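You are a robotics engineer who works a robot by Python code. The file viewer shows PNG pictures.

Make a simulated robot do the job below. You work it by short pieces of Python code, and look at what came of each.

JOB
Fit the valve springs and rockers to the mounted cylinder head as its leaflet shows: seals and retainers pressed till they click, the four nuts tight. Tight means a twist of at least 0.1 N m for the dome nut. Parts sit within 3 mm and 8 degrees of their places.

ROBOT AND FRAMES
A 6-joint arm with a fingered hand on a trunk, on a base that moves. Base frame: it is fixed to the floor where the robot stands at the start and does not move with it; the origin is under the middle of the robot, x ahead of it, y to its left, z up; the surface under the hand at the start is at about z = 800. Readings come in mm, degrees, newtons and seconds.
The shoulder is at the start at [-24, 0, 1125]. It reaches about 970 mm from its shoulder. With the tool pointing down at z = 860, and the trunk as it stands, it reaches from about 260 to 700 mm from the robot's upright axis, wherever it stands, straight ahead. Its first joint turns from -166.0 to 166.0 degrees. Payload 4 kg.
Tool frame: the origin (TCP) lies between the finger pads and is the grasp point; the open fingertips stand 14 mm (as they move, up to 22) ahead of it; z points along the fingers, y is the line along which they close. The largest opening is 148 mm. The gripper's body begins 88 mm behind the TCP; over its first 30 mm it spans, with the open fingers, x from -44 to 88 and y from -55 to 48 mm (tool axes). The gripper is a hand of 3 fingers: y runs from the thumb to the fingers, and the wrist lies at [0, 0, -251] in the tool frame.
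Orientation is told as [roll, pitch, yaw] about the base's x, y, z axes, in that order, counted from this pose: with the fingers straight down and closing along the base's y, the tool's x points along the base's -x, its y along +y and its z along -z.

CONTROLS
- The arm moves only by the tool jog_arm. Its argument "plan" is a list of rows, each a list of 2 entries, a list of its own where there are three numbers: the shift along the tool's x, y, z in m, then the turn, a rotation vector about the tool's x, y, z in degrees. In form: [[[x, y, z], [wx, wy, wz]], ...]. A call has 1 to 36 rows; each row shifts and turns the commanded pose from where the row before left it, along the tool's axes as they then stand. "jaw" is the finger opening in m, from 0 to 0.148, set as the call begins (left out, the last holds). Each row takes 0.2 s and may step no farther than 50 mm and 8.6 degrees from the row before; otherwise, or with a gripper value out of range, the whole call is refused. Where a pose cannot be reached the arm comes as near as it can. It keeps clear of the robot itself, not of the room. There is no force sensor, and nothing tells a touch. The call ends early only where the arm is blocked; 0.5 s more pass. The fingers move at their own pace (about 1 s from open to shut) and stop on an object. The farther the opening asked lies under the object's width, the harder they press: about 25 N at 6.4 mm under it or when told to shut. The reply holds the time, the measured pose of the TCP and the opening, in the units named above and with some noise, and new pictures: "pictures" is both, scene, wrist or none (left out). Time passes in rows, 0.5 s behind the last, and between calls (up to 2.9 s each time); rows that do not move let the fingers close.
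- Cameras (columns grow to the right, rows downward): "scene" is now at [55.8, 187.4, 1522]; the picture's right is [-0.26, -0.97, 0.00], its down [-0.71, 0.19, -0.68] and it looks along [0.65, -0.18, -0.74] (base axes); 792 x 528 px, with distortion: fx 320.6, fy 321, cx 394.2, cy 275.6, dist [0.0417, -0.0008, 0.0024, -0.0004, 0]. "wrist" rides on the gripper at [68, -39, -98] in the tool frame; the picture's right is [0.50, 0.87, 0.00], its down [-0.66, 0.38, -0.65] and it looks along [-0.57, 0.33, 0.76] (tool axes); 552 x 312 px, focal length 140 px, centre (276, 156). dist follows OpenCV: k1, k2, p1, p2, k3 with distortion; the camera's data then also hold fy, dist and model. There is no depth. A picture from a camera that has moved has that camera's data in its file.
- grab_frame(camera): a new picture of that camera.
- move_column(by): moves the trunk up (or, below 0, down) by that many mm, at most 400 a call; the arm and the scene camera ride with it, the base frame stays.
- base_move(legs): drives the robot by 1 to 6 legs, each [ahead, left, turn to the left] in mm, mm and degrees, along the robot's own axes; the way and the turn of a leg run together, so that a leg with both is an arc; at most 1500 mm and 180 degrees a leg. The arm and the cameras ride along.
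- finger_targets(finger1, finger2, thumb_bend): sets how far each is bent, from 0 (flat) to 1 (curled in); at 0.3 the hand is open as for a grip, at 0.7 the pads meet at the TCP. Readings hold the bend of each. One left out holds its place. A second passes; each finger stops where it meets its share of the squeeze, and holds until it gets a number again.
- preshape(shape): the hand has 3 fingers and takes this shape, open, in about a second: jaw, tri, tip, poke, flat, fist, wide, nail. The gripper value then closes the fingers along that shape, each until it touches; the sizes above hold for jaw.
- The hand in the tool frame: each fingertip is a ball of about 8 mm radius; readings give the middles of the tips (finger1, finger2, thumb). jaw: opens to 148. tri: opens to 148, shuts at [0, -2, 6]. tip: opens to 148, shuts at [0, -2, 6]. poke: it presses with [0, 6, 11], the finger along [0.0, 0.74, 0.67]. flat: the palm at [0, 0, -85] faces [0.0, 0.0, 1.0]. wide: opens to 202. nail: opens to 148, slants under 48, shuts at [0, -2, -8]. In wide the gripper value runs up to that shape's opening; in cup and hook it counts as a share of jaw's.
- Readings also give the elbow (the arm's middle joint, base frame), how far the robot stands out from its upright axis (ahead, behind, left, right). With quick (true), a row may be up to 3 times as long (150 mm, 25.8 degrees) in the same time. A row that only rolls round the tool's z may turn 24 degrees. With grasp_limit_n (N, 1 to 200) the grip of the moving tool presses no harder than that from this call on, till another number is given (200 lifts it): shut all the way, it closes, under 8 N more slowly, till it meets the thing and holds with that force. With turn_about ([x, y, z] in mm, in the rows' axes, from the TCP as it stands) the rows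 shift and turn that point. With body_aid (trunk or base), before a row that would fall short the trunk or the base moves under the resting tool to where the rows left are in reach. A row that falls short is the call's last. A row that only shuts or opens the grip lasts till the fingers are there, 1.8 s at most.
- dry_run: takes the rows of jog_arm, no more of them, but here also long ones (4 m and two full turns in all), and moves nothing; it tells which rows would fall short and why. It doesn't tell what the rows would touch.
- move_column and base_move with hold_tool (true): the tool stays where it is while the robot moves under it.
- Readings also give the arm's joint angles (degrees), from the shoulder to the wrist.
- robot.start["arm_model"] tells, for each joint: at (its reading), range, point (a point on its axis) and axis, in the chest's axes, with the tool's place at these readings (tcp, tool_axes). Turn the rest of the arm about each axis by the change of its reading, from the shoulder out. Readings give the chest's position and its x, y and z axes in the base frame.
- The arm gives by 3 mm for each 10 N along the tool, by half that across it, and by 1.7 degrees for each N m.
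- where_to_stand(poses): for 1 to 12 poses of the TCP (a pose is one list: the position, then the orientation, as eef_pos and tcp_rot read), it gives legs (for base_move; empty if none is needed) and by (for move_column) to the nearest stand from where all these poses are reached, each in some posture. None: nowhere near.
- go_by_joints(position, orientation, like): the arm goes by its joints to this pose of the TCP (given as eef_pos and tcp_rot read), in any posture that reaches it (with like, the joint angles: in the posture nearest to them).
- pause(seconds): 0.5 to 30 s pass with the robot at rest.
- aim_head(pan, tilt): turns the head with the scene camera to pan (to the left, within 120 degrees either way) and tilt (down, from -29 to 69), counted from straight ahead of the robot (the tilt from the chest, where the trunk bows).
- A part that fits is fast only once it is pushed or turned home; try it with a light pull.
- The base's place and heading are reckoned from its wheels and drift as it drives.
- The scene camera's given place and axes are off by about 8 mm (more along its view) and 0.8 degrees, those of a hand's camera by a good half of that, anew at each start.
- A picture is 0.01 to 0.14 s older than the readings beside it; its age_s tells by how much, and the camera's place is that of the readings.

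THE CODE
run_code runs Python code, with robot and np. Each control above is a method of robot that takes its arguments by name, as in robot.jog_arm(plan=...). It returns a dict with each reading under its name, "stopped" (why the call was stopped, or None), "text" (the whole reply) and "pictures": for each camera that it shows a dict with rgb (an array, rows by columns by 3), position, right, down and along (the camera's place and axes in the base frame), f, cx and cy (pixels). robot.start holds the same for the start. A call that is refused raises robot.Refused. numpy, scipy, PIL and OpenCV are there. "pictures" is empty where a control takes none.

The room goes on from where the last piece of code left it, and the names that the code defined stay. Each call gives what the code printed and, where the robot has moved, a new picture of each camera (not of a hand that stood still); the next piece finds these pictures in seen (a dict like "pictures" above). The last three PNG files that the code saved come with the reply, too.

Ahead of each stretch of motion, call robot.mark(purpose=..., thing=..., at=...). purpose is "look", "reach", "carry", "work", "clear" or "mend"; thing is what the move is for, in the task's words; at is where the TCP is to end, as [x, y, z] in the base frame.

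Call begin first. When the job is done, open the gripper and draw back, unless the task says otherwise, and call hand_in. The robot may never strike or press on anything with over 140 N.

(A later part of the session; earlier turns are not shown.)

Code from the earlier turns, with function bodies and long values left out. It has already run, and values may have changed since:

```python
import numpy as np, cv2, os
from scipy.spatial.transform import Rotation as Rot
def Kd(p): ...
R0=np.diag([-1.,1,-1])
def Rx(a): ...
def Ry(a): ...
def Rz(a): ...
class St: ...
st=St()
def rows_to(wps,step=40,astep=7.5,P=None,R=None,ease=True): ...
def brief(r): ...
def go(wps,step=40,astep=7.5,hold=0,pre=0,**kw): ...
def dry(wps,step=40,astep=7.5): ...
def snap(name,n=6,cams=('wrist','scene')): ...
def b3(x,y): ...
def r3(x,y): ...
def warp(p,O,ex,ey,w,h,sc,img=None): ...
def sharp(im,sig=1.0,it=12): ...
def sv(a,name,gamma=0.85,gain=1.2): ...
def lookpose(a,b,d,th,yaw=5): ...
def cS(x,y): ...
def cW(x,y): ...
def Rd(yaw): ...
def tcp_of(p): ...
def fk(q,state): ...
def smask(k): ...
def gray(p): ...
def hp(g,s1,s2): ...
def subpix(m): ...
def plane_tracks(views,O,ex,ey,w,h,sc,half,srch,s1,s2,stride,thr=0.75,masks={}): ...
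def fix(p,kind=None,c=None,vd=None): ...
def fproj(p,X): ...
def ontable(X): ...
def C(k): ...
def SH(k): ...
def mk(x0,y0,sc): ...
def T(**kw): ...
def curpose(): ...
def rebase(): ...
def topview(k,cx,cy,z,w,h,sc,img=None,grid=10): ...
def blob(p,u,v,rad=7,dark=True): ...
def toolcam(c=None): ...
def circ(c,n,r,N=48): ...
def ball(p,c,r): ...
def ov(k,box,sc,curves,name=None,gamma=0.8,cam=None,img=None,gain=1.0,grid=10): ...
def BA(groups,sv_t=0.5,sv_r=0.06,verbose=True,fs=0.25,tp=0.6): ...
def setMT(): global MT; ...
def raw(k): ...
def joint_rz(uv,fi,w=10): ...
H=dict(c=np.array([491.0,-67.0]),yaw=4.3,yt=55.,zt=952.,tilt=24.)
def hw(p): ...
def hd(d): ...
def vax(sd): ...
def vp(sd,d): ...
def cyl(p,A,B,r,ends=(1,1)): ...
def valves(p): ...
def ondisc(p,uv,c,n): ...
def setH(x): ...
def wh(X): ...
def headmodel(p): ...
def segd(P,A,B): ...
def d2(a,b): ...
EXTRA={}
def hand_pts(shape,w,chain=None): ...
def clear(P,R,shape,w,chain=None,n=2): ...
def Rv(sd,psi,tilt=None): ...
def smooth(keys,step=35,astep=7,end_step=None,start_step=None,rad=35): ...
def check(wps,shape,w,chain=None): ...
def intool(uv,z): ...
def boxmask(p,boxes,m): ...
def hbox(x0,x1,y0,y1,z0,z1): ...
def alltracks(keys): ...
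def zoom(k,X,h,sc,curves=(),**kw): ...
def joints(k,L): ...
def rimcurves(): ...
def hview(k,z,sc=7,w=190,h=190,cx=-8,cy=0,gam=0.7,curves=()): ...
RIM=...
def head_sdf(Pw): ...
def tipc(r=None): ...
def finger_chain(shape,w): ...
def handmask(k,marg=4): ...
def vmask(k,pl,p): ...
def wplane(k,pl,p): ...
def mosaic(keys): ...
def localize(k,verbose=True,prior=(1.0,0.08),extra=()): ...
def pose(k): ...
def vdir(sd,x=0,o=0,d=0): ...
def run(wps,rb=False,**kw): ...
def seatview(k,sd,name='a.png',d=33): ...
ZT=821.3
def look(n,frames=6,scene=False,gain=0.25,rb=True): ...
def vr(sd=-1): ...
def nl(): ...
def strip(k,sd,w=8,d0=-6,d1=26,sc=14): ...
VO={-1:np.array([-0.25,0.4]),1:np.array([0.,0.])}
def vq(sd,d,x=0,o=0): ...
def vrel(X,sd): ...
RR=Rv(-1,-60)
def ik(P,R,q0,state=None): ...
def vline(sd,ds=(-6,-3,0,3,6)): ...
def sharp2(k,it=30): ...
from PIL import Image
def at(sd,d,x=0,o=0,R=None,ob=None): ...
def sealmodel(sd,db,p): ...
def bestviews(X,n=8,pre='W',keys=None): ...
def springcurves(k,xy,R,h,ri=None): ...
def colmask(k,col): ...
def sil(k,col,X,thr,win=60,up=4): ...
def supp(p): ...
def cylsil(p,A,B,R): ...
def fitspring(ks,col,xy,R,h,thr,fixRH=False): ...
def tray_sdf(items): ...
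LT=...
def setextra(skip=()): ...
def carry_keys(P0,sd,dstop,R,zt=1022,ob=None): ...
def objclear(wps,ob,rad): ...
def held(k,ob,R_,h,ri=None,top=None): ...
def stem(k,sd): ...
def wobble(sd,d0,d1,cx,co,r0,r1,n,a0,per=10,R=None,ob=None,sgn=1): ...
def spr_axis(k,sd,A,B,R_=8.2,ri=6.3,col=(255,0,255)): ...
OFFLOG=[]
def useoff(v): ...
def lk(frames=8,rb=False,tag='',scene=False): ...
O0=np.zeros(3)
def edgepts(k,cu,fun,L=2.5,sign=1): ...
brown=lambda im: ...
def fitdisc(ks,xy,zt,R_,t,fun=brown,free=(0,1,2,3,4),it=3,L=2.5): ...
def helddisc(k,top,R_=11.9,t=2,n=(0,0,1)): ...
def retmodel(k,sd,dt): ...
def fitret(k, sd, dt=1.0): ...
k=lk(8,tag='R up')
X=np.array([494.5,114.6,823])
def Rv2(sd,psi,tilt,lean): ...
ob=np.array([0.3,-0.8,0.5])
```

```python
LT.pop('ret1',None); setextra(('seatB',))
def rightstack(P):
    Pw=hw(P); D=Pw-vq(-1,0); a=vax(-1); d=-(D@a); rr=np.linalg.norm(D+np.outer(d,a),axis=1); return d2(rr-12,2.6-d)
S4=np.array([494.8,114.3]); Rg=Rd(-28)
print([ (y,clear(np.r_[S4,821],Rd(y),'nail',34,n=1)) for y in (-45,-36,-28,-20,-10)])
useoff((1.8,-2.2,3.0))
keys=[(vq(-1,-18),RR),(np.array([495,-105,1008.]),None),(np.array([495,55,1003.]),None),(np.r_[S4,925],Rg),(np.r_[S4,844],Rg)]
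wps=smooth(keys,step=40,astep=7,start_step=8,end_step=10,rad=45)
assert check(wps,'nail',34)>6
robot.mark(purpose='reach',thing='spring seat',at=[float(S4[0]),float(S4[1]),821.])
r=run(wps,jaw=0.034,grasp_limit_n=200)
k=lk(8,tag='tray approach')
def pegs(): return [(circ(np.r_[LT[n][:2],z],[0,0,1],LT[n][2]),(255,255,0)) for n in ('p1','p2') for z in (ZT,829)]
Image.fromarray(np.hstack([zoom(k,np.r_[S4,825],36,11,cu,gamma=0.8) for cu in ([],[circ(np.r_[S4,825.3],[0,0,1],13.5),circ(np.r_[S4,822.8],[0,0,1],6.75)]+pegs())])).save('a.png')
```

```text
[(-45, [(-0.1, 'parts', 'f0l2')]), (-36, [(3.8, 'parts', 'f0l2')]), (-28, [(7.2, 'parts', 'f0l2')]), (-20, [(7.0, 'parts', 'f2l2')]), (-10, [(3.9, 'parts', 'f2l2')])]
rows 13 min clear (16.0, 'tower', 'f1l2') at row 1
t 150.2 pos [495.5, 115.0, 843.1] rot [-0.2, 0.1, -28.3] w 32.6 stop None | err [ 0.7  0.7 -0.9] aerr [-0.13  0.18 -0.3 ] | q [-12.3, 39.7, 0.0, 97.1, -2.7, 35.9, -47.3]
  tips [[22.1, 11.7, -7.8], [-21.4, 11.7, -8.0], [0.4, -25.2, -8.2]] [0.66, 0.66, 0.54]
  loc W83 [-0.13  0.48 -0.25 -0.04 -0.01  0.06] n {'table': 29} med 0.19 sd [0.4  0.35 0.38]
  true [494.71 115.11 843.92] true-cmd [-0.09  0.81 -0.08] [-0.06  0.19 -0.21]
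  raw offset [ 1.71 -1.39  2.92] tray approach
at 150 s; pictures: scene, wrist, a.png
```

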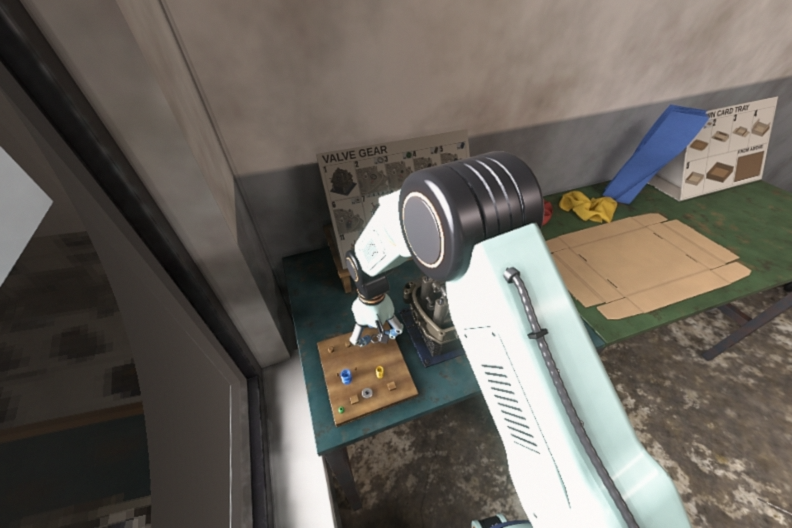

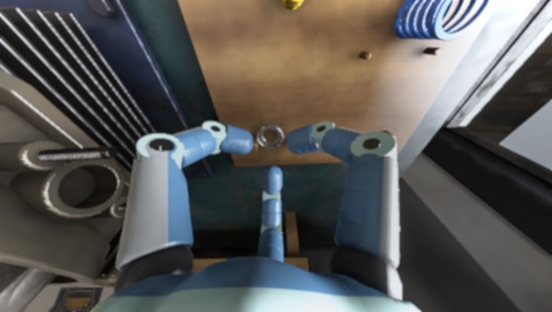

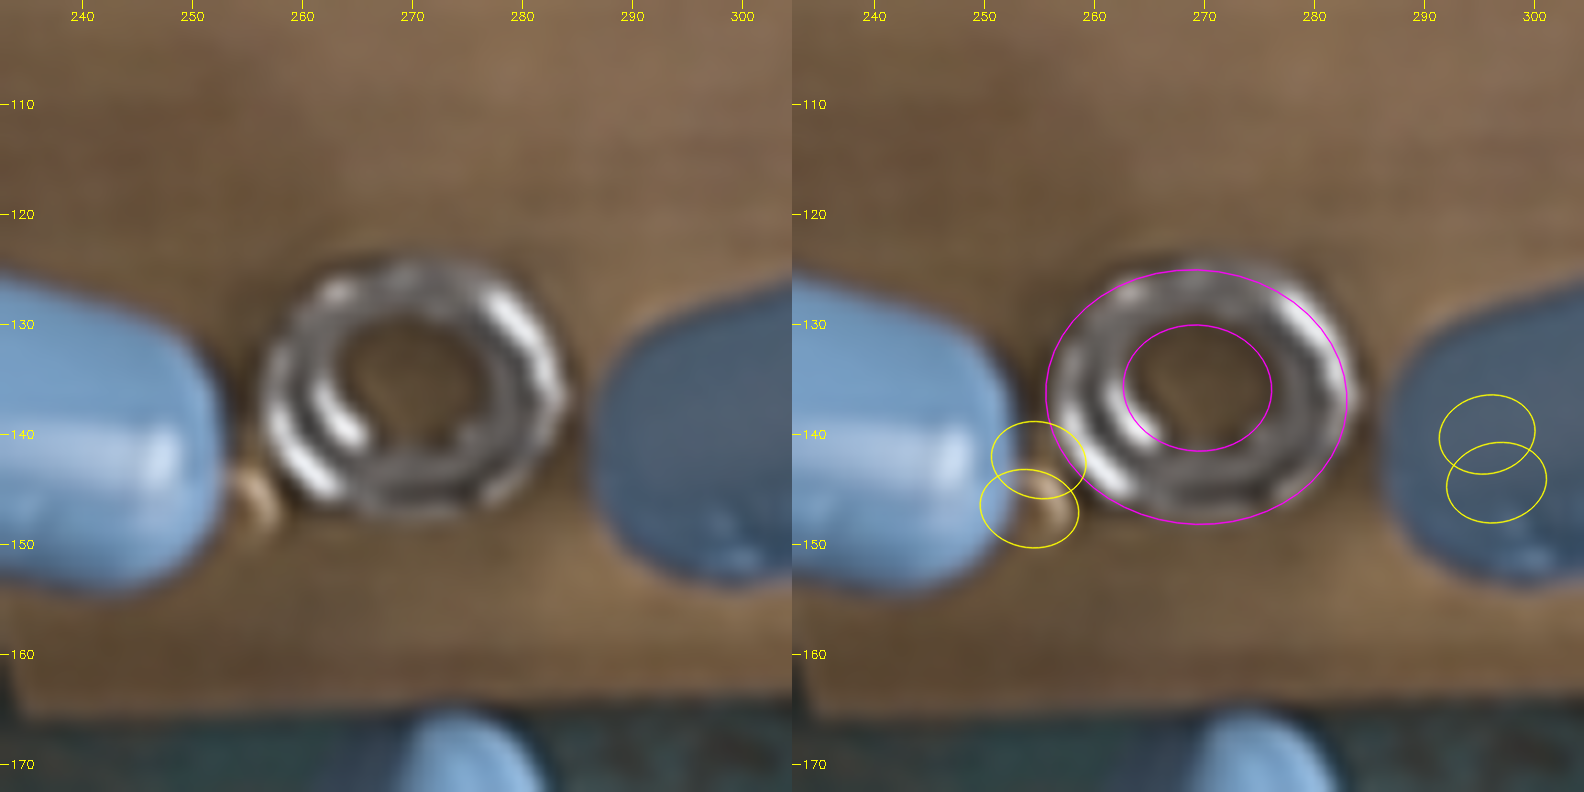

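```python
S4=np.array([493.8,115.2]); useoff((1.2,-1.4,2.2))
G=np.r_[S4,820.8]-Rg@np.array([0.3,-0.8,0])
r=run([(np.r_[G[:2],z],Rg,50) for z in (836,829,823.5,G[2])])
k=lk(8,tag='tray down')
print('in tool',st.Rt.T@(np.r_[S4,ZT]-st.Pt),tipc())
Image.fromarray(np.hstack([zoom(k,np.r_[S4,825],30,13,cu,gamma=0.8) for cu in ([],[circ(np.r_[S4,825.3],[0,0,1],13.5),circ(np.r_[S4,822.8],[0,0,1],6.75)]+pegs())])).save('a.png')
```

```text
t 151.2 pos [495.1, 112.9, 821.6] rot [-0.1, 0.0, -28.3] w 32.6 stop None | err [ 0.66 -2.87  0.8 ] aerr [-0.09  0.05 -0.3 ] | q [-12.2, 42.3, 0.0, 96.6, -2.8, 33.8, -47.3]
  tips [[22.1, 11.7, -7.8], [-21.4, 11.7, -8.0], [0.4, -25.2, -8.2]] [0.66, 0.66, 0.54]
  loc W84 [ 1.14  0.45  0.96 -0.01 -0.04  0.01] n {'table': 21} med 0.2 sd [0.48 0.35 0.39]
  true [495.35 114.62 822.17] true-cmd [ 0.91 -1.15  1.37] [-0.03  0.08 -0.23]
  raw offset [ 2.11 -2.55  3.57] tray down
in tool [ 1.64 -0.22  0.87] (array([ 0.35, -0.34, -8.  ]), np.float64(24.860077381742173))
at 151 s; pictures: scene, wrist, a.png
```

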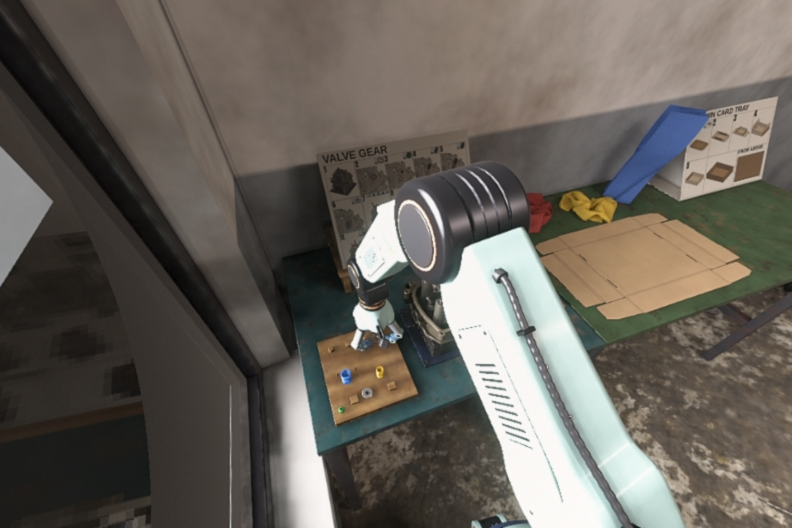

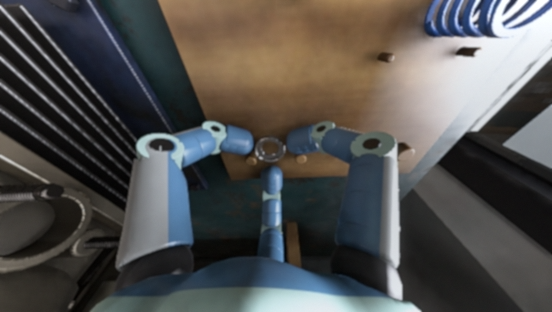

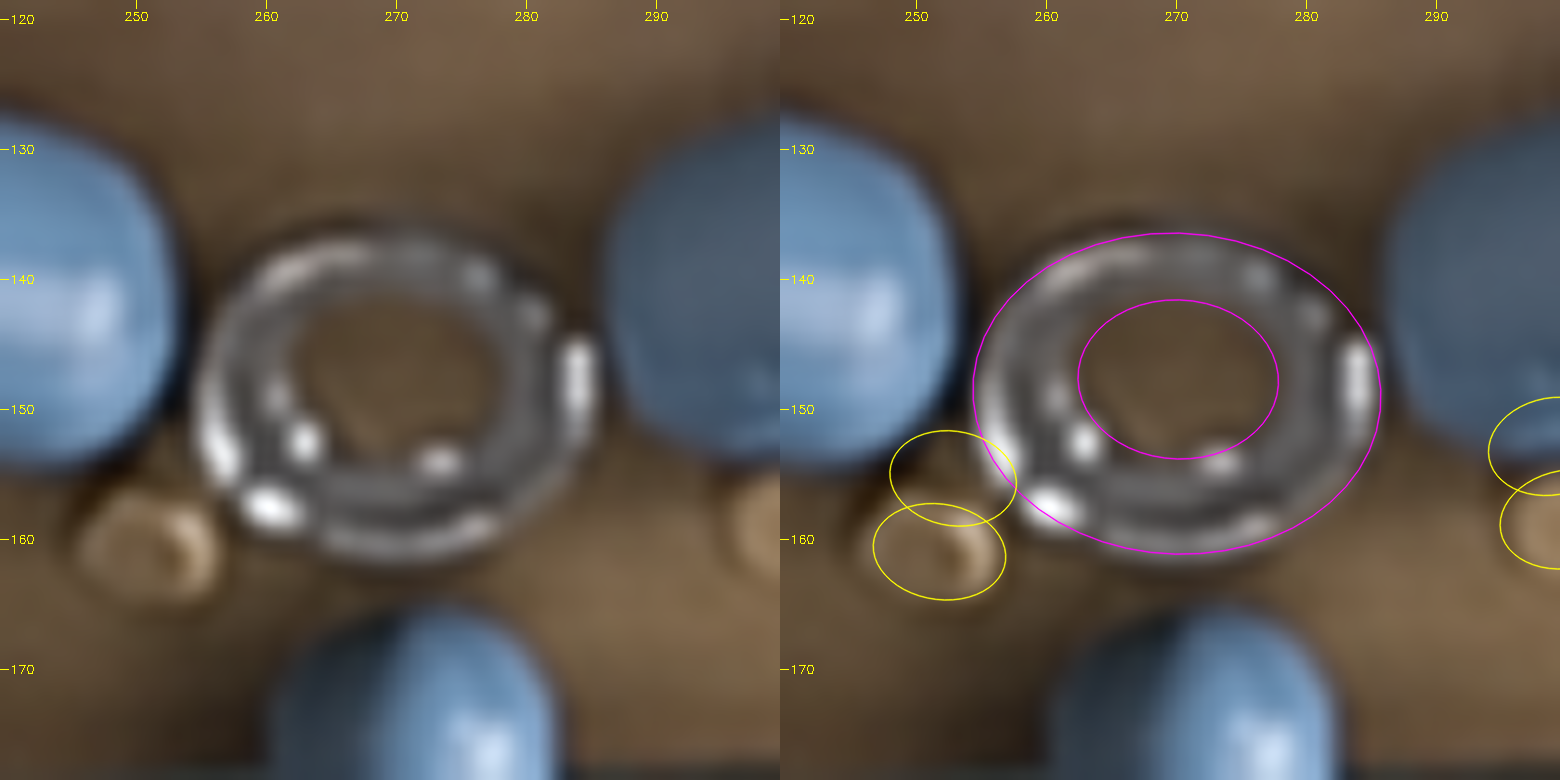

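```python
P1=st.P+Rg@np.array([1.2,0,1.0])
r=run([(P1,Rg,50)],hold=4,jaw=0.0,grasp_limit_n=5); c,rad=tipc(); print(c,rad)
assert 16.5<rad<19.5
obj=np.array([0.8,-0.8,0.3]); RL=Rv(1,0); RS=Rv(1,0,20)
robot.mark(purpose='carry',thing='spring seat',at=list(map(float,at(1,29,R=RS)[0])))
P0=st.P.copy(); useoff((1.5,-2.0,1.5)); setextra(('seatB','p1','p2')); EXTRA['R']=rightstack
A,B=carry_keys(st.P,1,-12,RS)
keys=[(np.r_[st.P[:2],880],Rg),(np.array([492,75,975.]),None),(B+[0,3,3],RS),(A,RS)]
wps=smooth(keys,step=38,astep=7,start_step=6,end_step=7,rad=45)
print(A,B); assert check(wps,'nail',22)>6; objclear(wps,obj,13.5)
r=run(wps)
k=lk(12,tag='L approach'); vr(1)
def heldseat(k,ob):
    P,R=pose(k); n=R[:,2]; X=P+R@np.array(ob,float); return [circ(X-4*n,n,13.5),circ(X-1.5*n,n,6.75)]
Image.fromarray(np.hstack([ov(k,(245,110,295,170),15,cu,gamma=0.7) for cu in ([],heldseat(k,obj)+stem(k,1))])).save('a.png')
```

```text
t 152.5 pos [495.4, 113.2, 820.3] rot [0.0, 0.0, -28.3] w 23.0 stop None | err [ 2.02 -3.13  0.5 ] aerr [-0.   0.  -0.3] | q [-12.3, 42.3, 0.0, 96.8, -2.8, 33.6, -47.2]
  tips [[17.0, 8.8, -9.6], [-16.1, 7.7, -8.6], [0.2, -18.6, -9.6]] [0.7, 0.71, 0.57]
[ 0.73 -0.07 -9.27] 18.534980823707855
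[487.43  -7.67 963.52] [486.58   2.36 985.31]
rows 12 min clear (17.6, 'tower', 'f1l2') at row 11
object clear (16.65765838686994, 'tower') row 11
t 155.3 pos [487.9, -8.8, 963.9] rot [-19.7, 0.1, 4.6] w 21.9 stop None | err [ 0.47 -1.13  0.38] aerr [ 0.29  0.12 -0.22] | q [-8.8, 26.2, 0.0, 101.0, -27.4, 50.3, -67.3]
  tips [[15.7, 9.7, -8.5], [-14.7, 8.1, -7.7], [0.0, -19.4, -9.6]] [0.7, 0.71, 0.57]
  loc W85 [-0.02 -0.32  0.59 -0.02  0.02 -0.01] n {'rim': 1, 'table': 23, 'leaf': 18} med 0.13 sd [0.23 0.26 0.32]
  true [486.84  -8.03 965.04] true-cmd [-0.58 -0.36  1.52] [ 0.3   0.25 -0.16]
  raw offset [ 0.92 -2.36  3.02] L approach
  valve-rel: true [ -0.62  -0.92 -13.25] cmd [  0.   0. -12.] tipcentre [ 1.03 -1.17 -8.6 ] r 18.3
at 155 s; pictures: scene, wrist, a.png
```

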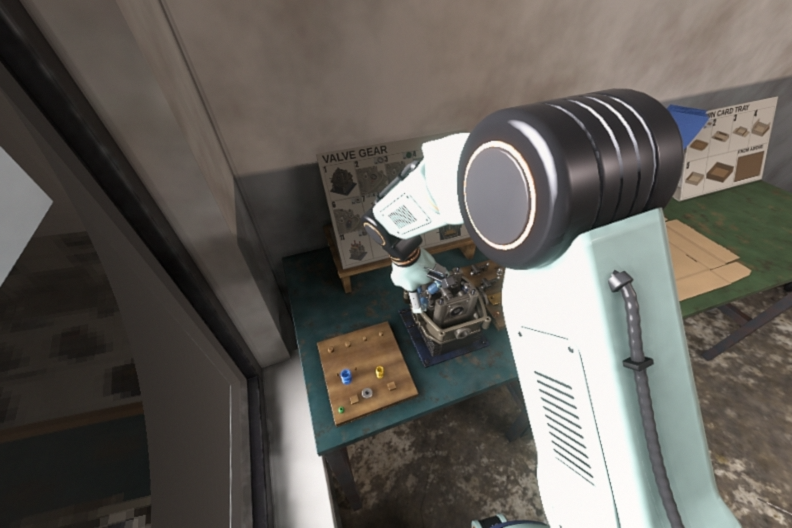

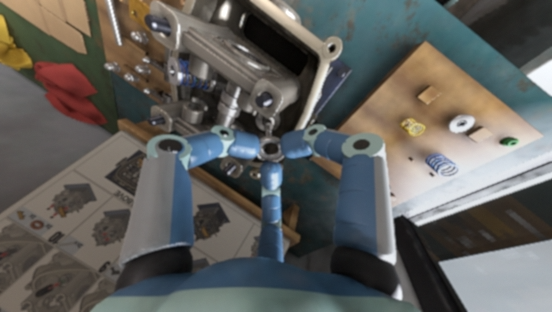

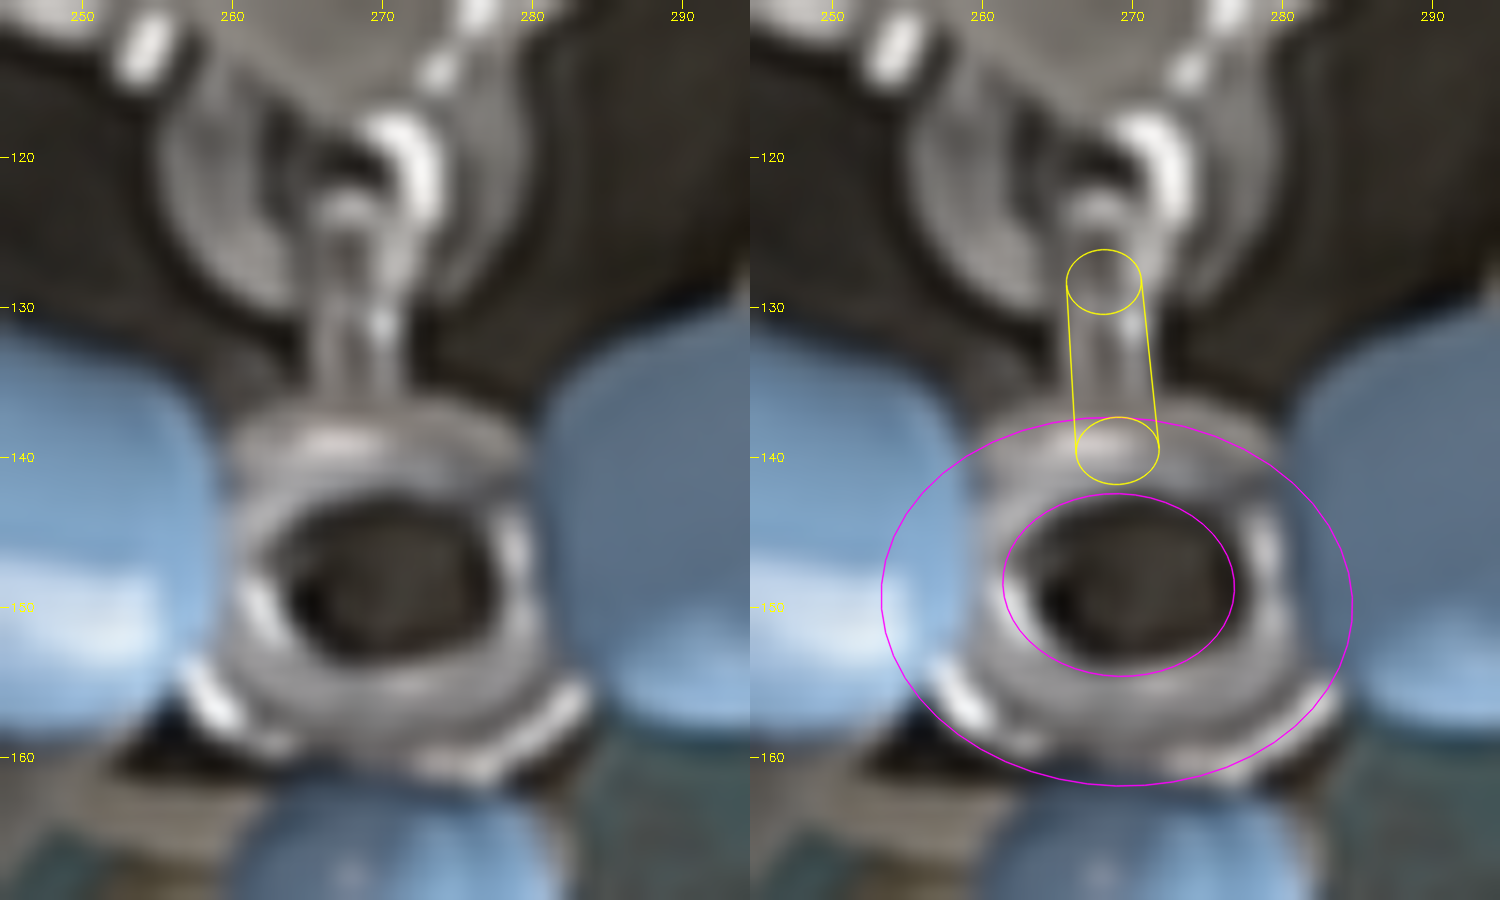

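```python
def valvemodel(k,sd): 
    a=vax(sd); return [(c,(255,255,0)) for c in cyl(C(k),vq(sd,0),vq(sd,23.6),2.65)]+[(circ(vq(sd,23.6),a,4.3),(0,255,0)),(circ(vq(sd,33.5),a,6.2),(0,255,255)),circ(vq(sd,36.9),a,14.5)]
print(bestviews(vq(1,0),30))
ims=[]
for q in ('W85','W63','W74','W70'):
    ims.append(np.vstack([zoom(q,vq(1,16),24,10,cu,gamma=0.7) for cu in ([],valvemodel(q,1))]))
Image.fromarray(np.hstack(ims)).save('a.png')
```

```text
[(97, 'W14', 392, 86), (104, 'W28', 386, 75), (104, 'W29', 384, 81), (104, 'W50', 386, 78), (105, 'W49', 384, 78), (106, 'W52', 178, 290), (108, 'W13', 380, 75), (109, 'W62', 380, 78), (110, 'W22', 380, 79), (110, 'W61', 378, 78), (111, 'W69', 376, 77), (112, 'W21', 378, 80), (112, 'W60', 378, 77), (113, 'W20', 377, 76), (113, 'W23', 375, 78), (113, 'W58', 378, 73), (113, 'W59', 378, 73), (115, 'W16', 269, 24), (115, 'W17', 269, 25), (115, 'W25', 264, 24), (115, 'W51', 372, 74), (116, 'W57', 373, 75), (116, 'W77', 373, 75), (117, 'W81', 371, 74), (118, 'W19', 367, 74), (119, 'W64', 167, 293), (120, 'W12', 376, 65), (120, 'W48', 371, 73), (120, 'W76', 370, 74), (121, 'W45', 369, 71)]
at 155 s; pictures: a.png
```

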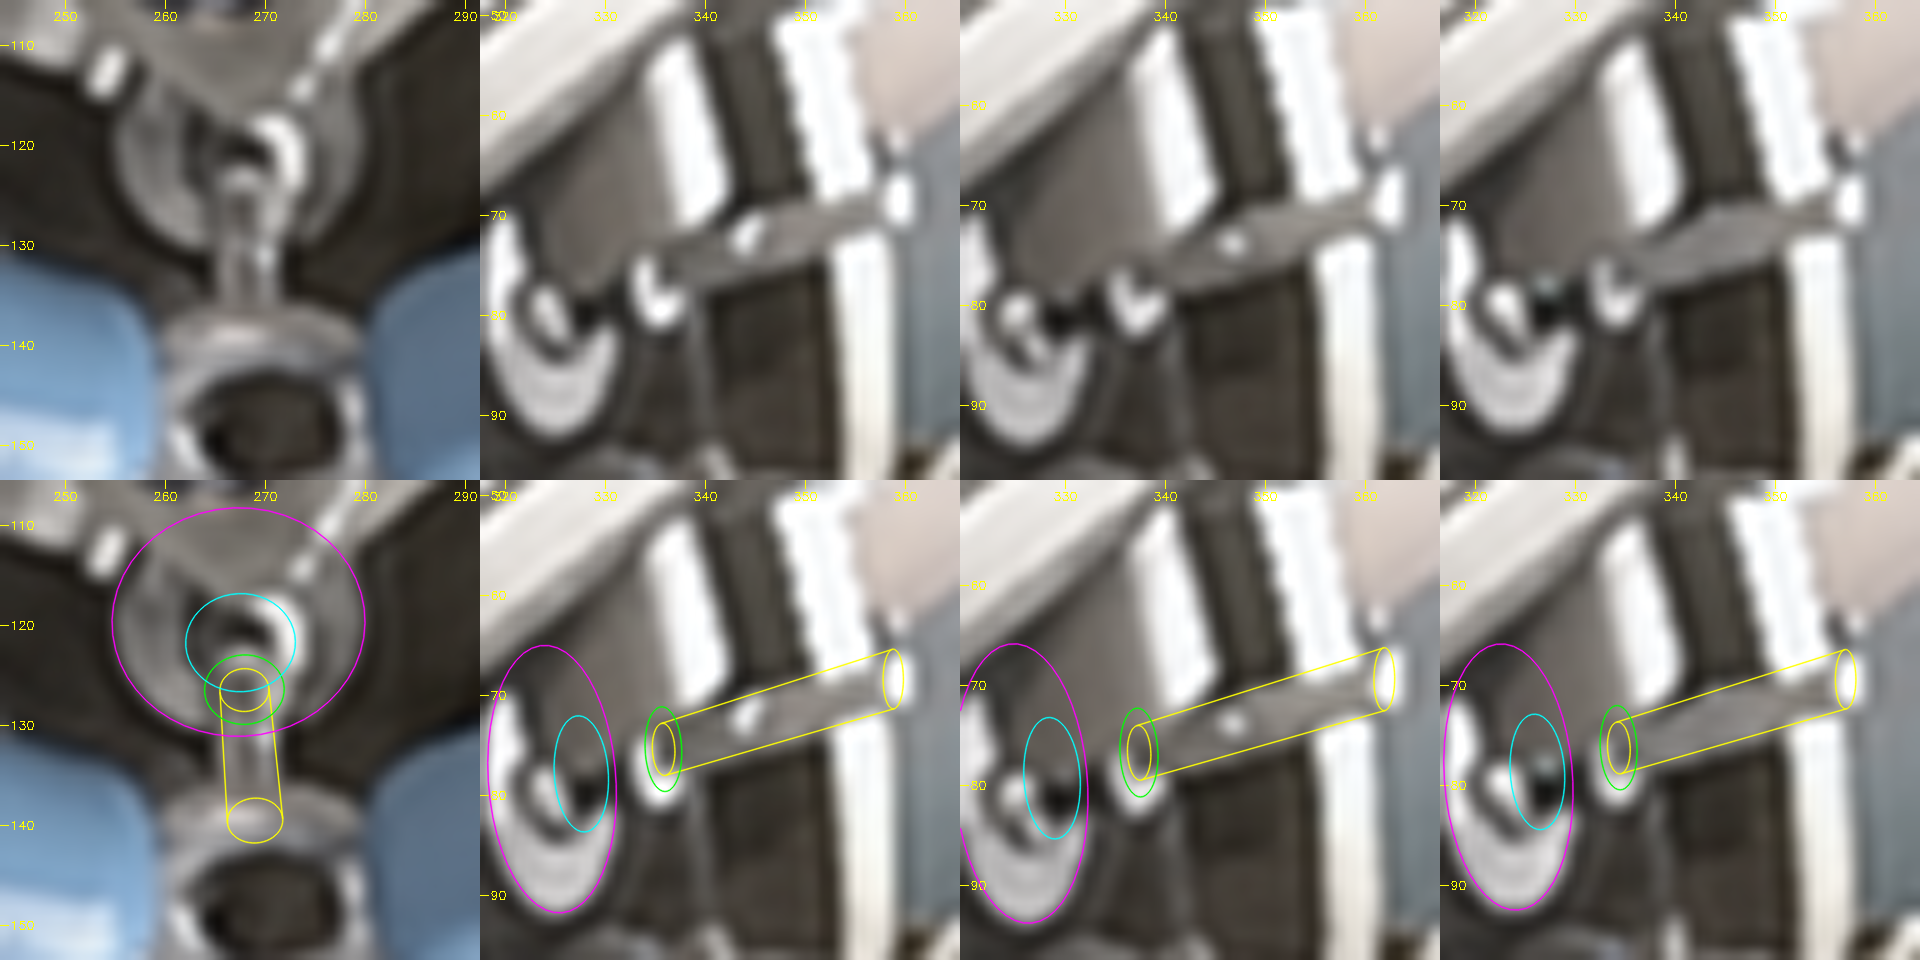

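```python
obj=np.array([1.1,-0.3,0.3])
for tilt in (24,22,20,18):
    R=Rv(1,0,tilt)
    for o in (0,-2.4,-4.5):
        print(tilt,o,[(d,clear(at(1,d,0,o,R)[0],R,'nail',21,n=2)) for d in (28,30)])
for i,(P,R,r_) in enumerate(st.log[:35]): print(i,r_['shape'],r_['grip_width'],r_['bend'],np.round(vrel(np.array(r_['eef_pos']),-1),1) if r_['eef_pos'][1]<-80 else '',round(tipc(r_)[1],1),end=' | ')
```

```text
24 0 [(28, [(-1.9, 'rim', 'f0l1'), (0.4, 'cradle', 'f2l2')]), (30, [(-3.6, 'rim', 'f0l1'), (0.1, 'cradle', 'f2l2')])]
24 -2.4 [(28, [(-0.6, 'rim', 'f0l1'), (0.5, 'cradle', 'f2l2')]), (30, [(-2.0, 'rim', 'f0l1'), (0.2, 'cradle', 'f2l2')])]
24 -4.5 [(28, [(-0.5, 'tower', 'f1l2'), (0.6, 'cradle', 'f2l2')]), (30, [(-1.2, 'tower', 'f1l2'), (-0.4, 'rim', 'f0l1')])]
22 0 [(28, [(-1.0, 'rim', 'f0l1'), (0.2, 'cradle', 'f2l2')]), (30, [(-2.7, 'rim', 'f0l1'), (-0.0, 'cradle', 'f2l1')])]
22 -2.4 [(28, [(0.4, 'cradle', 'f2l2'), (0.4, 'rim', 'f0l1')]), (30, [(-1.1, 'rim', 'f0l1'), (0.1, 'cradle', 'f2l2')])]
22 -4.5 [(28, [(-0.7, 'tower', 'f1l2'), (0.5, 'cradle', 'f2l2')]), (30, [(-1.5, 'tower', 'f1l2'), (0.2, 'cradle', 'f2l2')])]
20 0 [(28, [(-0.1, 'rim', 'f0l1'), (0.1, 'cradle', 'f2l2')]), (30, [(-1.7, 'rim', 'f0l1'), (-0.2, 'cradle', 'f2l1')])]
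20 -2.4 [(28, [(0.2, 'cradle', 'f2l2'), (0.7, 'tower', 'f1l2')]), (30, [(-0.1, 'rim', 'f0l1'), (-0.0, 'tower', 'f1l2')])]
20 -4.5 [(28, [(-0.9, 'tower', 'f1l2'), (0.4, 'cradle', 'f2l2')]), (30, [(-1.7, 'tower', 'f1l2'), (0.3, 'cradle', 'f2l2')])]
18 0 [(28, [(-0.1, 'cradle', 'f2l1'), (0.8, 'rim', 'f0l1')]), (30, [(-0.8, 'rim', 'f0l1'), (-0.2, 'cradle', 'f2l1')])]
18 -2.4 [(28, [(0.1, 'cradle', 'f2l2'), (0.4, 'tower', 'f1l2')]), (30, [(-0.3, 'tower', 'f1l2'), (-0.2, 'cam', 'f2l2')])]
18 -4.5 [(28, [(-1.2, 'tower', 'f1l2'), (0.4, 'cradle', 'f2l2')]), (30, [(-2.0, 'tower', 'f1l2'), (-0.7, 'cam', 'f2l2')])]
0 jaw 147.8 [0.3, 0.3, 0.3]  82.2 | 1 jaw 147.8 [0.3, 0.3, 0.3]  82.2 | 2 jaw 147.8 [0.3, 0.3, 0.3] [ 260.7   -5.5 -116.7] 82.2 | 3 jaw 147.8 [0.3, 0.3, 0.3] [229.7  -5.  -82.1] 82.2 | 4 jaw 147.8 [0.3, 0.3, 0.3] [ 78.9   7.3 -56.9] 82.2 | 5 jaw 147.8 [0.3, 0.3, 0.3] [-10.2 -55.7 -16.6] 82.2 | 6 jaw 147.8 [0.3, 0.3, 0.3]  82.2 | 7 nail 59.9 [0.61, 0.61, 0.49]  35.8 | 8 nail 38.3 [0.64, 0.64, 0.53]  26.7 | 9 nail 21.6 [0.7, 0.71, 0.56]  18.2 | 10 nail 21.3 [0.7, 0.71, 0.56]  17.6 | 11 nail 21.6 [0.7, 0.71, 0.56] [  2.6   1.2 -11.6] 17.8 | 12 nail 21.6 [0.7, 0.71, 0.56] [ 3.4 -1.7 10.4] 17.8 | 13 nail 21.7 [0.71, 0.71, 0.56] [ 0.9 -1.7 28.1] 17.8 | 14 nail 29.7 [0.66, 0.67, 0.55] [ -0.1  -1.3 -31.7] 22.4 | 15 nail 29.7 [0.66, 0.67, 0.55] [  4.9 -47.9 -42.6] 22.4 | 16 tip 29.3 [0.67, 0.67, 0.62] [ -1.8   2.5 -30.6] 17.2 | 17 tip 30.8 [0.62, 0.62, 0.61] [ 3.2 -0.9 14.2] 23.1 | 18 tip 18.1 [0.64, 0.69, 0.65] [ 0.6  2.7 17.5] 14.4 | 19 tip 19.1 [0.64, 0.59, 0.63] [ 0.2  1.8 21.1] 23.7 | 20 tip 20.1 [0.69, 0.66, 0.65] [ 0.2  0.7 18.8] 13.7 | 21 tip 26.1 [0.63, 0.63, 0.63] [  0.8  -0.7 -37.6] 20.5 | 22 tip 26.1 [0.63, 0.63, 0.63] [  7.4 -47.4 -42.6] 20.5 | 23 tip 26.1 [0.63, 0.63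, 0.63] [  0.9 -23.5 -45.8] 20.5 | 24 tip 26.1 [0.63, 0.63, 0.63] [-2.  -1.5  2.4] 20.5 | 25 tip 26.1 [0.63, 0.64, 0.63] [ 1.4  2.1 22.5] 20.6 | 26 tip 26.2 [0.63, 0.63, 0.63] [ 0.7 -1.2 25.2] 21.8 | 27 tip 26.0 [0.63, 0.63, 0.63] [ -0.4  -2.6 -37.7] 21.8 | 28 tip 21.7 [0.64, 0.64, 0.64]  18.9 | 29 tip 21.7 [0.64, 0.64, 0.64]  18.9 | 30 tip 12.0 [0.71, 0.71, 0.68]  7.5 | 31 tip 20.9 [0.65, 0.65, 0.64]  18.4 | 32 tip 7.4 [0.69, 0.69, 0.68]  11.4 | 33 tip 0.0 [0.7, 0.7, 0.7]  7.3 | 34 nail 28.5 [0.69, 0.69, 0.53]  21.6 |
at 155 s; pictures: none, as the robot has not moved
```

```python
useoff(OFFLOG[-1][3]); st.R=Rot.from_rotvec(Rot.from_matrix(st.Rt@st.R.T).as_rotvec()*0.7).as_matrix()@st.R
r=run([at(1,d,-0.3,o,RS) for d,o in ((-7,0),(1,-0.3),(9,-0.8),(15,-1),(19,-1))])
k=lk(10,tag='L near'); vr(1)
Image.fromarray(np.hstack([ov(k,(245,115,295,175),15,cu,gamma=0.7) for cu in ([],heldseat(k,obj)+valvemodel(k,1))])).save('a.png')
```

```text
t 156.5 pos [491.0, -23.6, 933.7] rot [-20.1, 0.2, 4.8] w 21.2 stop None | err [ 2.36 -1.6  -2.27] aerr [-0.12  0.19 -0.02] | q [-7.2, 29.3, 0.0, 101.7, -29.6, 46.4, -66.1]
  tips [[16.5, 8.3, -8.2], [-14.1, 7.6, -8.5], [-0.1, -19.4, -7.4]] [0.7, 0.71, 0.57]
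  loc W86 [-0.33 -0.59 -0.41 -0.06  0.02  0.02] n {'rim': 1, 'table': 5, 'leaf': 13} med 0.17 sd [0.24 0.24 0.43]
  true [490.27 -22.8  934.83] true-cmd [ 1.63 -0.8  -1.14] [-0.04  0.06  0.02]
  raw offset [ 2.55 -3.16  1.87] L near
  valve-rel: true [ 1.26 -1.37 20.43] cmd [-0.3 -1.  19. ] tipcentre [ 1.42 -1.48 -8.03] r 18.0
at 157 s; pictures: scene, wrist, a.png
```

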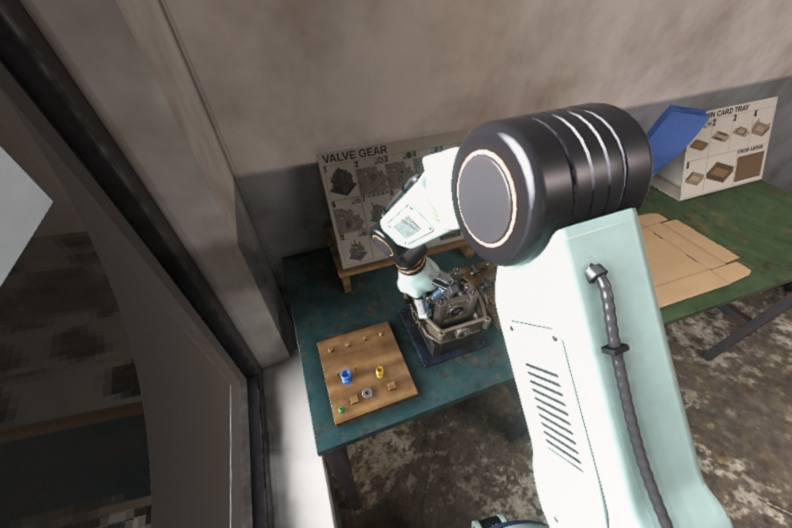

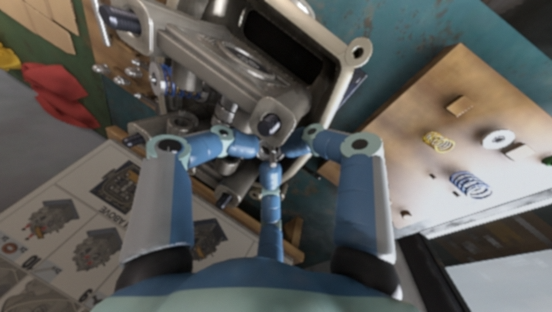

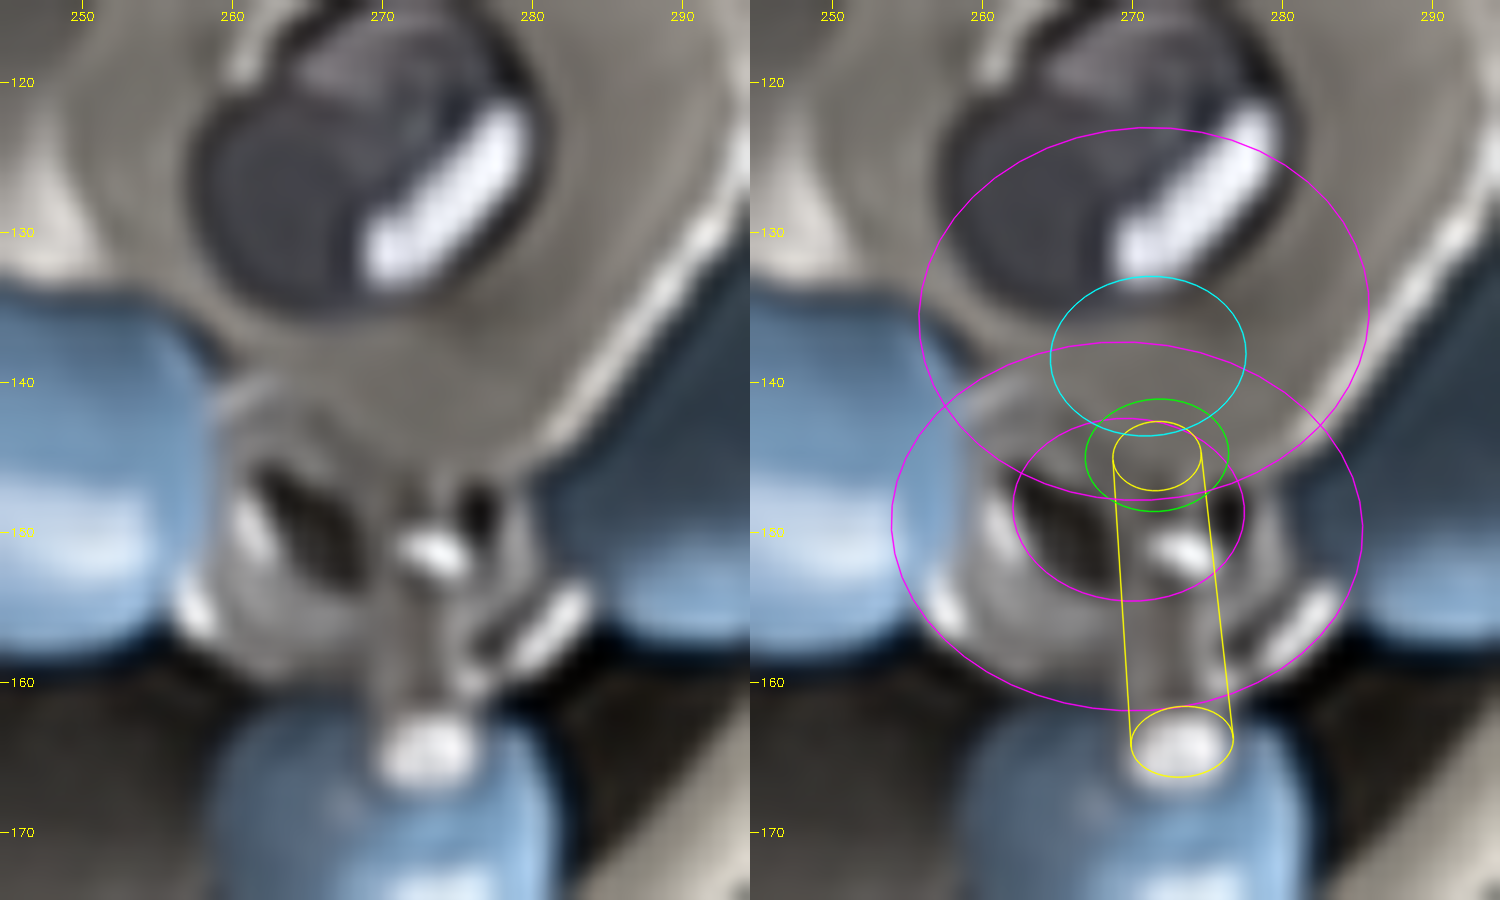

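```python
VO[1]=(0.5,0.15); useoff(OFFLOG[-1][3]); vr(1)
r=run([at(1,d,x,o,RS) for d,x,o in ((22.5,-0.3,-1.2),(25,-0.4,-1.2),(27,-0.4,-2.0),(28.3,-0.4,-3.0),(28.8,-0.4,-4.0))])
k=lk(10,tag='L down'); vr(1)
Image.fromarray(np.hstack([ov(k,(245,125,295,185),15,cu,gamma=0.7) for cu in ([],heldseat(k,obj)+valvemodel(k,1))])).save('a.png')
```

```text
valve-rel: true [ 0.76 -1.52 20.43] cmd [ 0.76 -1.52 20.43] tipcentre [ 1.42 -1.48 -8.03] r 18.0
t 157.9 pos [489.0, -29.4, 927.2] rot [-20.1, 0.2, 4.8] w 21.8 stop None | err [-0.6  -0.76 -1.07] aerr [-0.12  0.19 -0.02] | q [-6.5, 29.6, 0.0, 102.3, -30.1, 45.4, -66.0]
  tips [[16.7, 8.9, -8.5], [-14.1, 7.6, -8.5], [-0.3, -19.6, -9.6]] [0.7, 0.71, 0.57]
  loc W87 [-0.96  0.38  0.27 -0.02  0.    0.06] n {'rim': 1, 'table': 3, 'leaf': 14} med 0.19 sd [0.36 0.34 0.38]
  true [488.9  -28.02 928.48] true-cmd [-0.7   0.62  0.21] [-0.09  0.07  0.11]
  raw offset [ 1.85 -2.54  2.08] L down
  valve-rel: true [-1.04 -3.47 28.33] cmd [-0.4 -4.  28.8] tipcentre [ 1.71 -1.48 -8.87] r 18.2
at 158 s; pictures: scene, wrist, a.png
```

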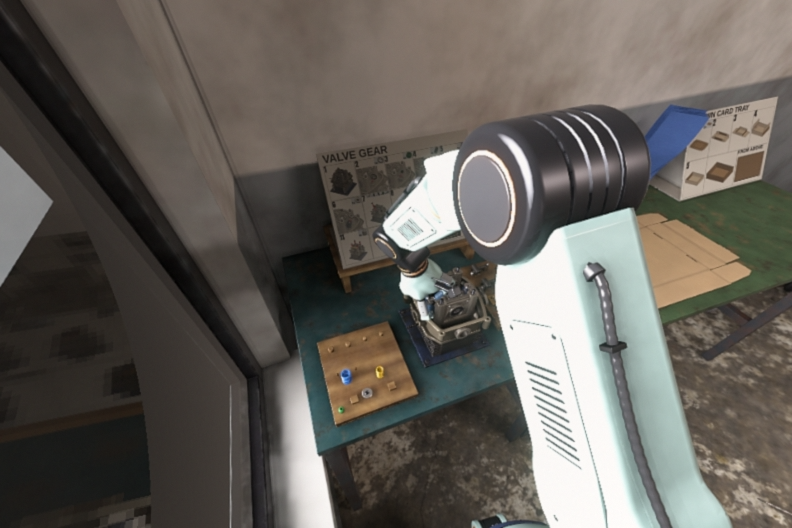

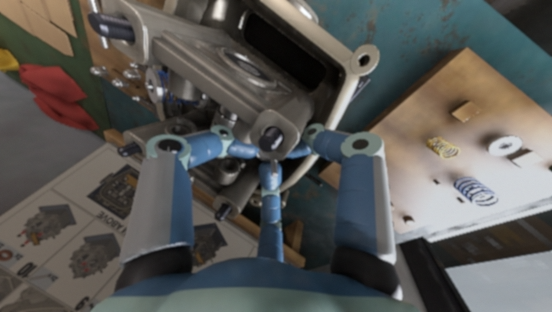

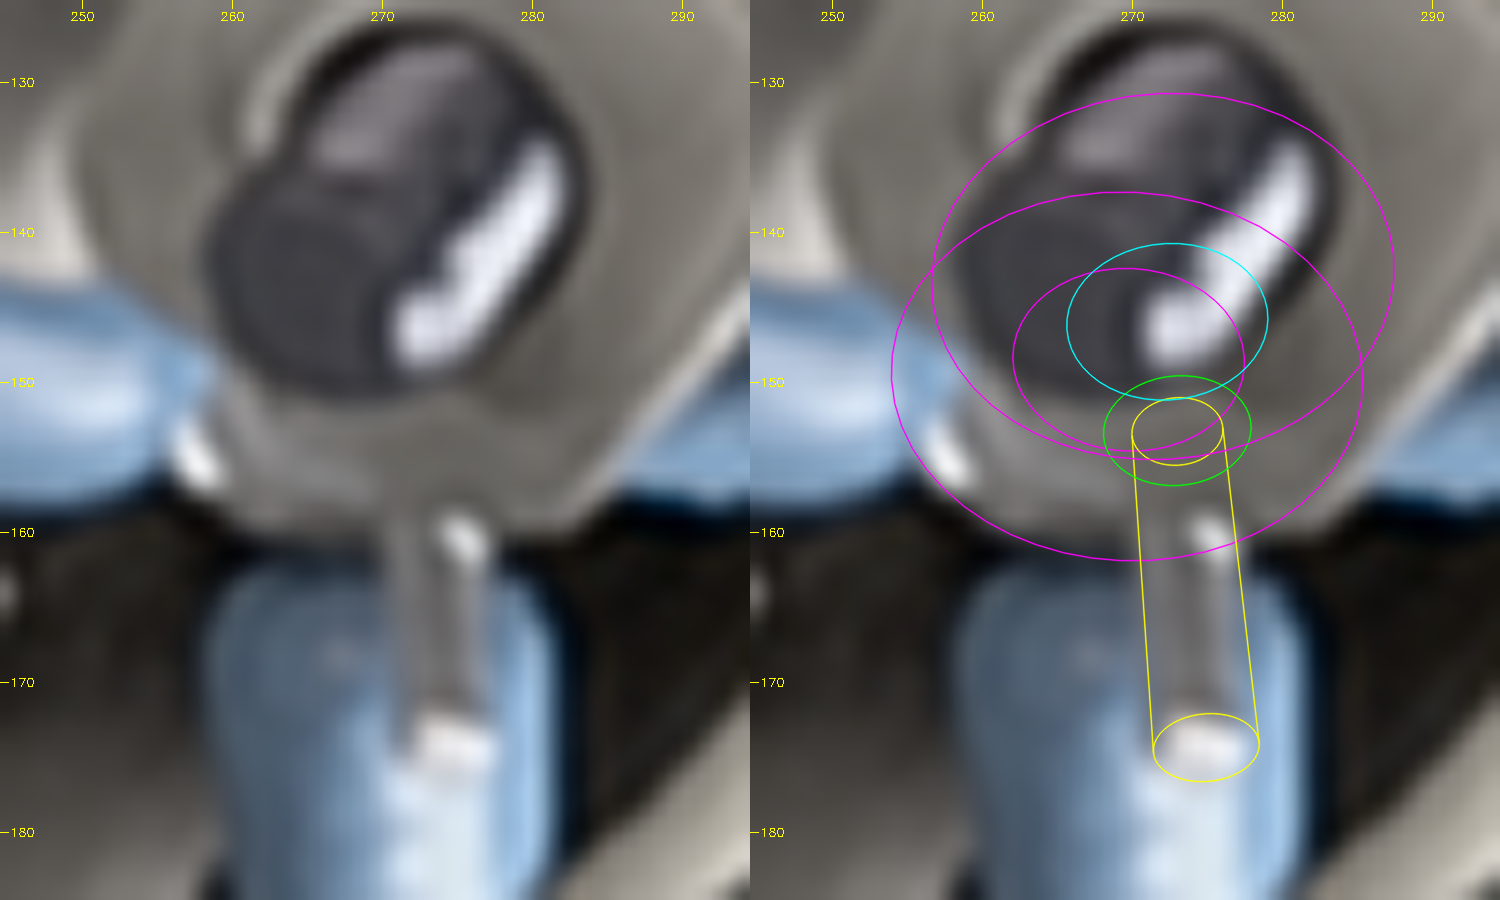

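```python
r=run([at(1,29.2,0.4,-5.2,RS),at(1,29.4,0.5,-6.0,RS)],hold=1)
k=lk(8,tag='L down'); vr(1)
Image.fromarray(np.hstack([ov(k,(245,135,295,185),15,cu,gamma=0.7) for cu in ([],heldseat(k,obj)+valvemodel(k,1))])).save('a.png')
```

```text
t 158.6 pos [490.7, -30.4, 927.6] rot [-20.1, 0.2, 4.8] w 21.5 stop None | err [ 0.03  0.23 -0.96] aerr [-0.12  0.19 -0.02] | q [-6.3, 29.7, 0.0, 102.0, -30.0, 45.5, -66.4]
  tips [[17.0, 8.8, -8.9], [-14.1, 7.6, -8.5], [0.2, -17.1, -10.3]] [0.69, 0.71, 0.58]
  loc W88 [-0.14 -0.12  1.28 -0.05 -0.06  0.05] n {'rim': 1, 'table': 3, 'leaf': 14} med 0.17 sd [0.26 0.26 0.41]
  true [489.77 -29.44 929.21] true-cmd [-0.9   1.19  0.64] [-0.12  0.05  0.06]
  raw offset [ 1.65 -1.97  2.52] L down
  valve-rel: true [-0.29 -5.13 28.29] cmd [ 0.5 -6.  29.4] tipcentre [ 1.76  0.29 -9.23] r 17.5
at 161 s; pictures: scene, wrist, a.png
```

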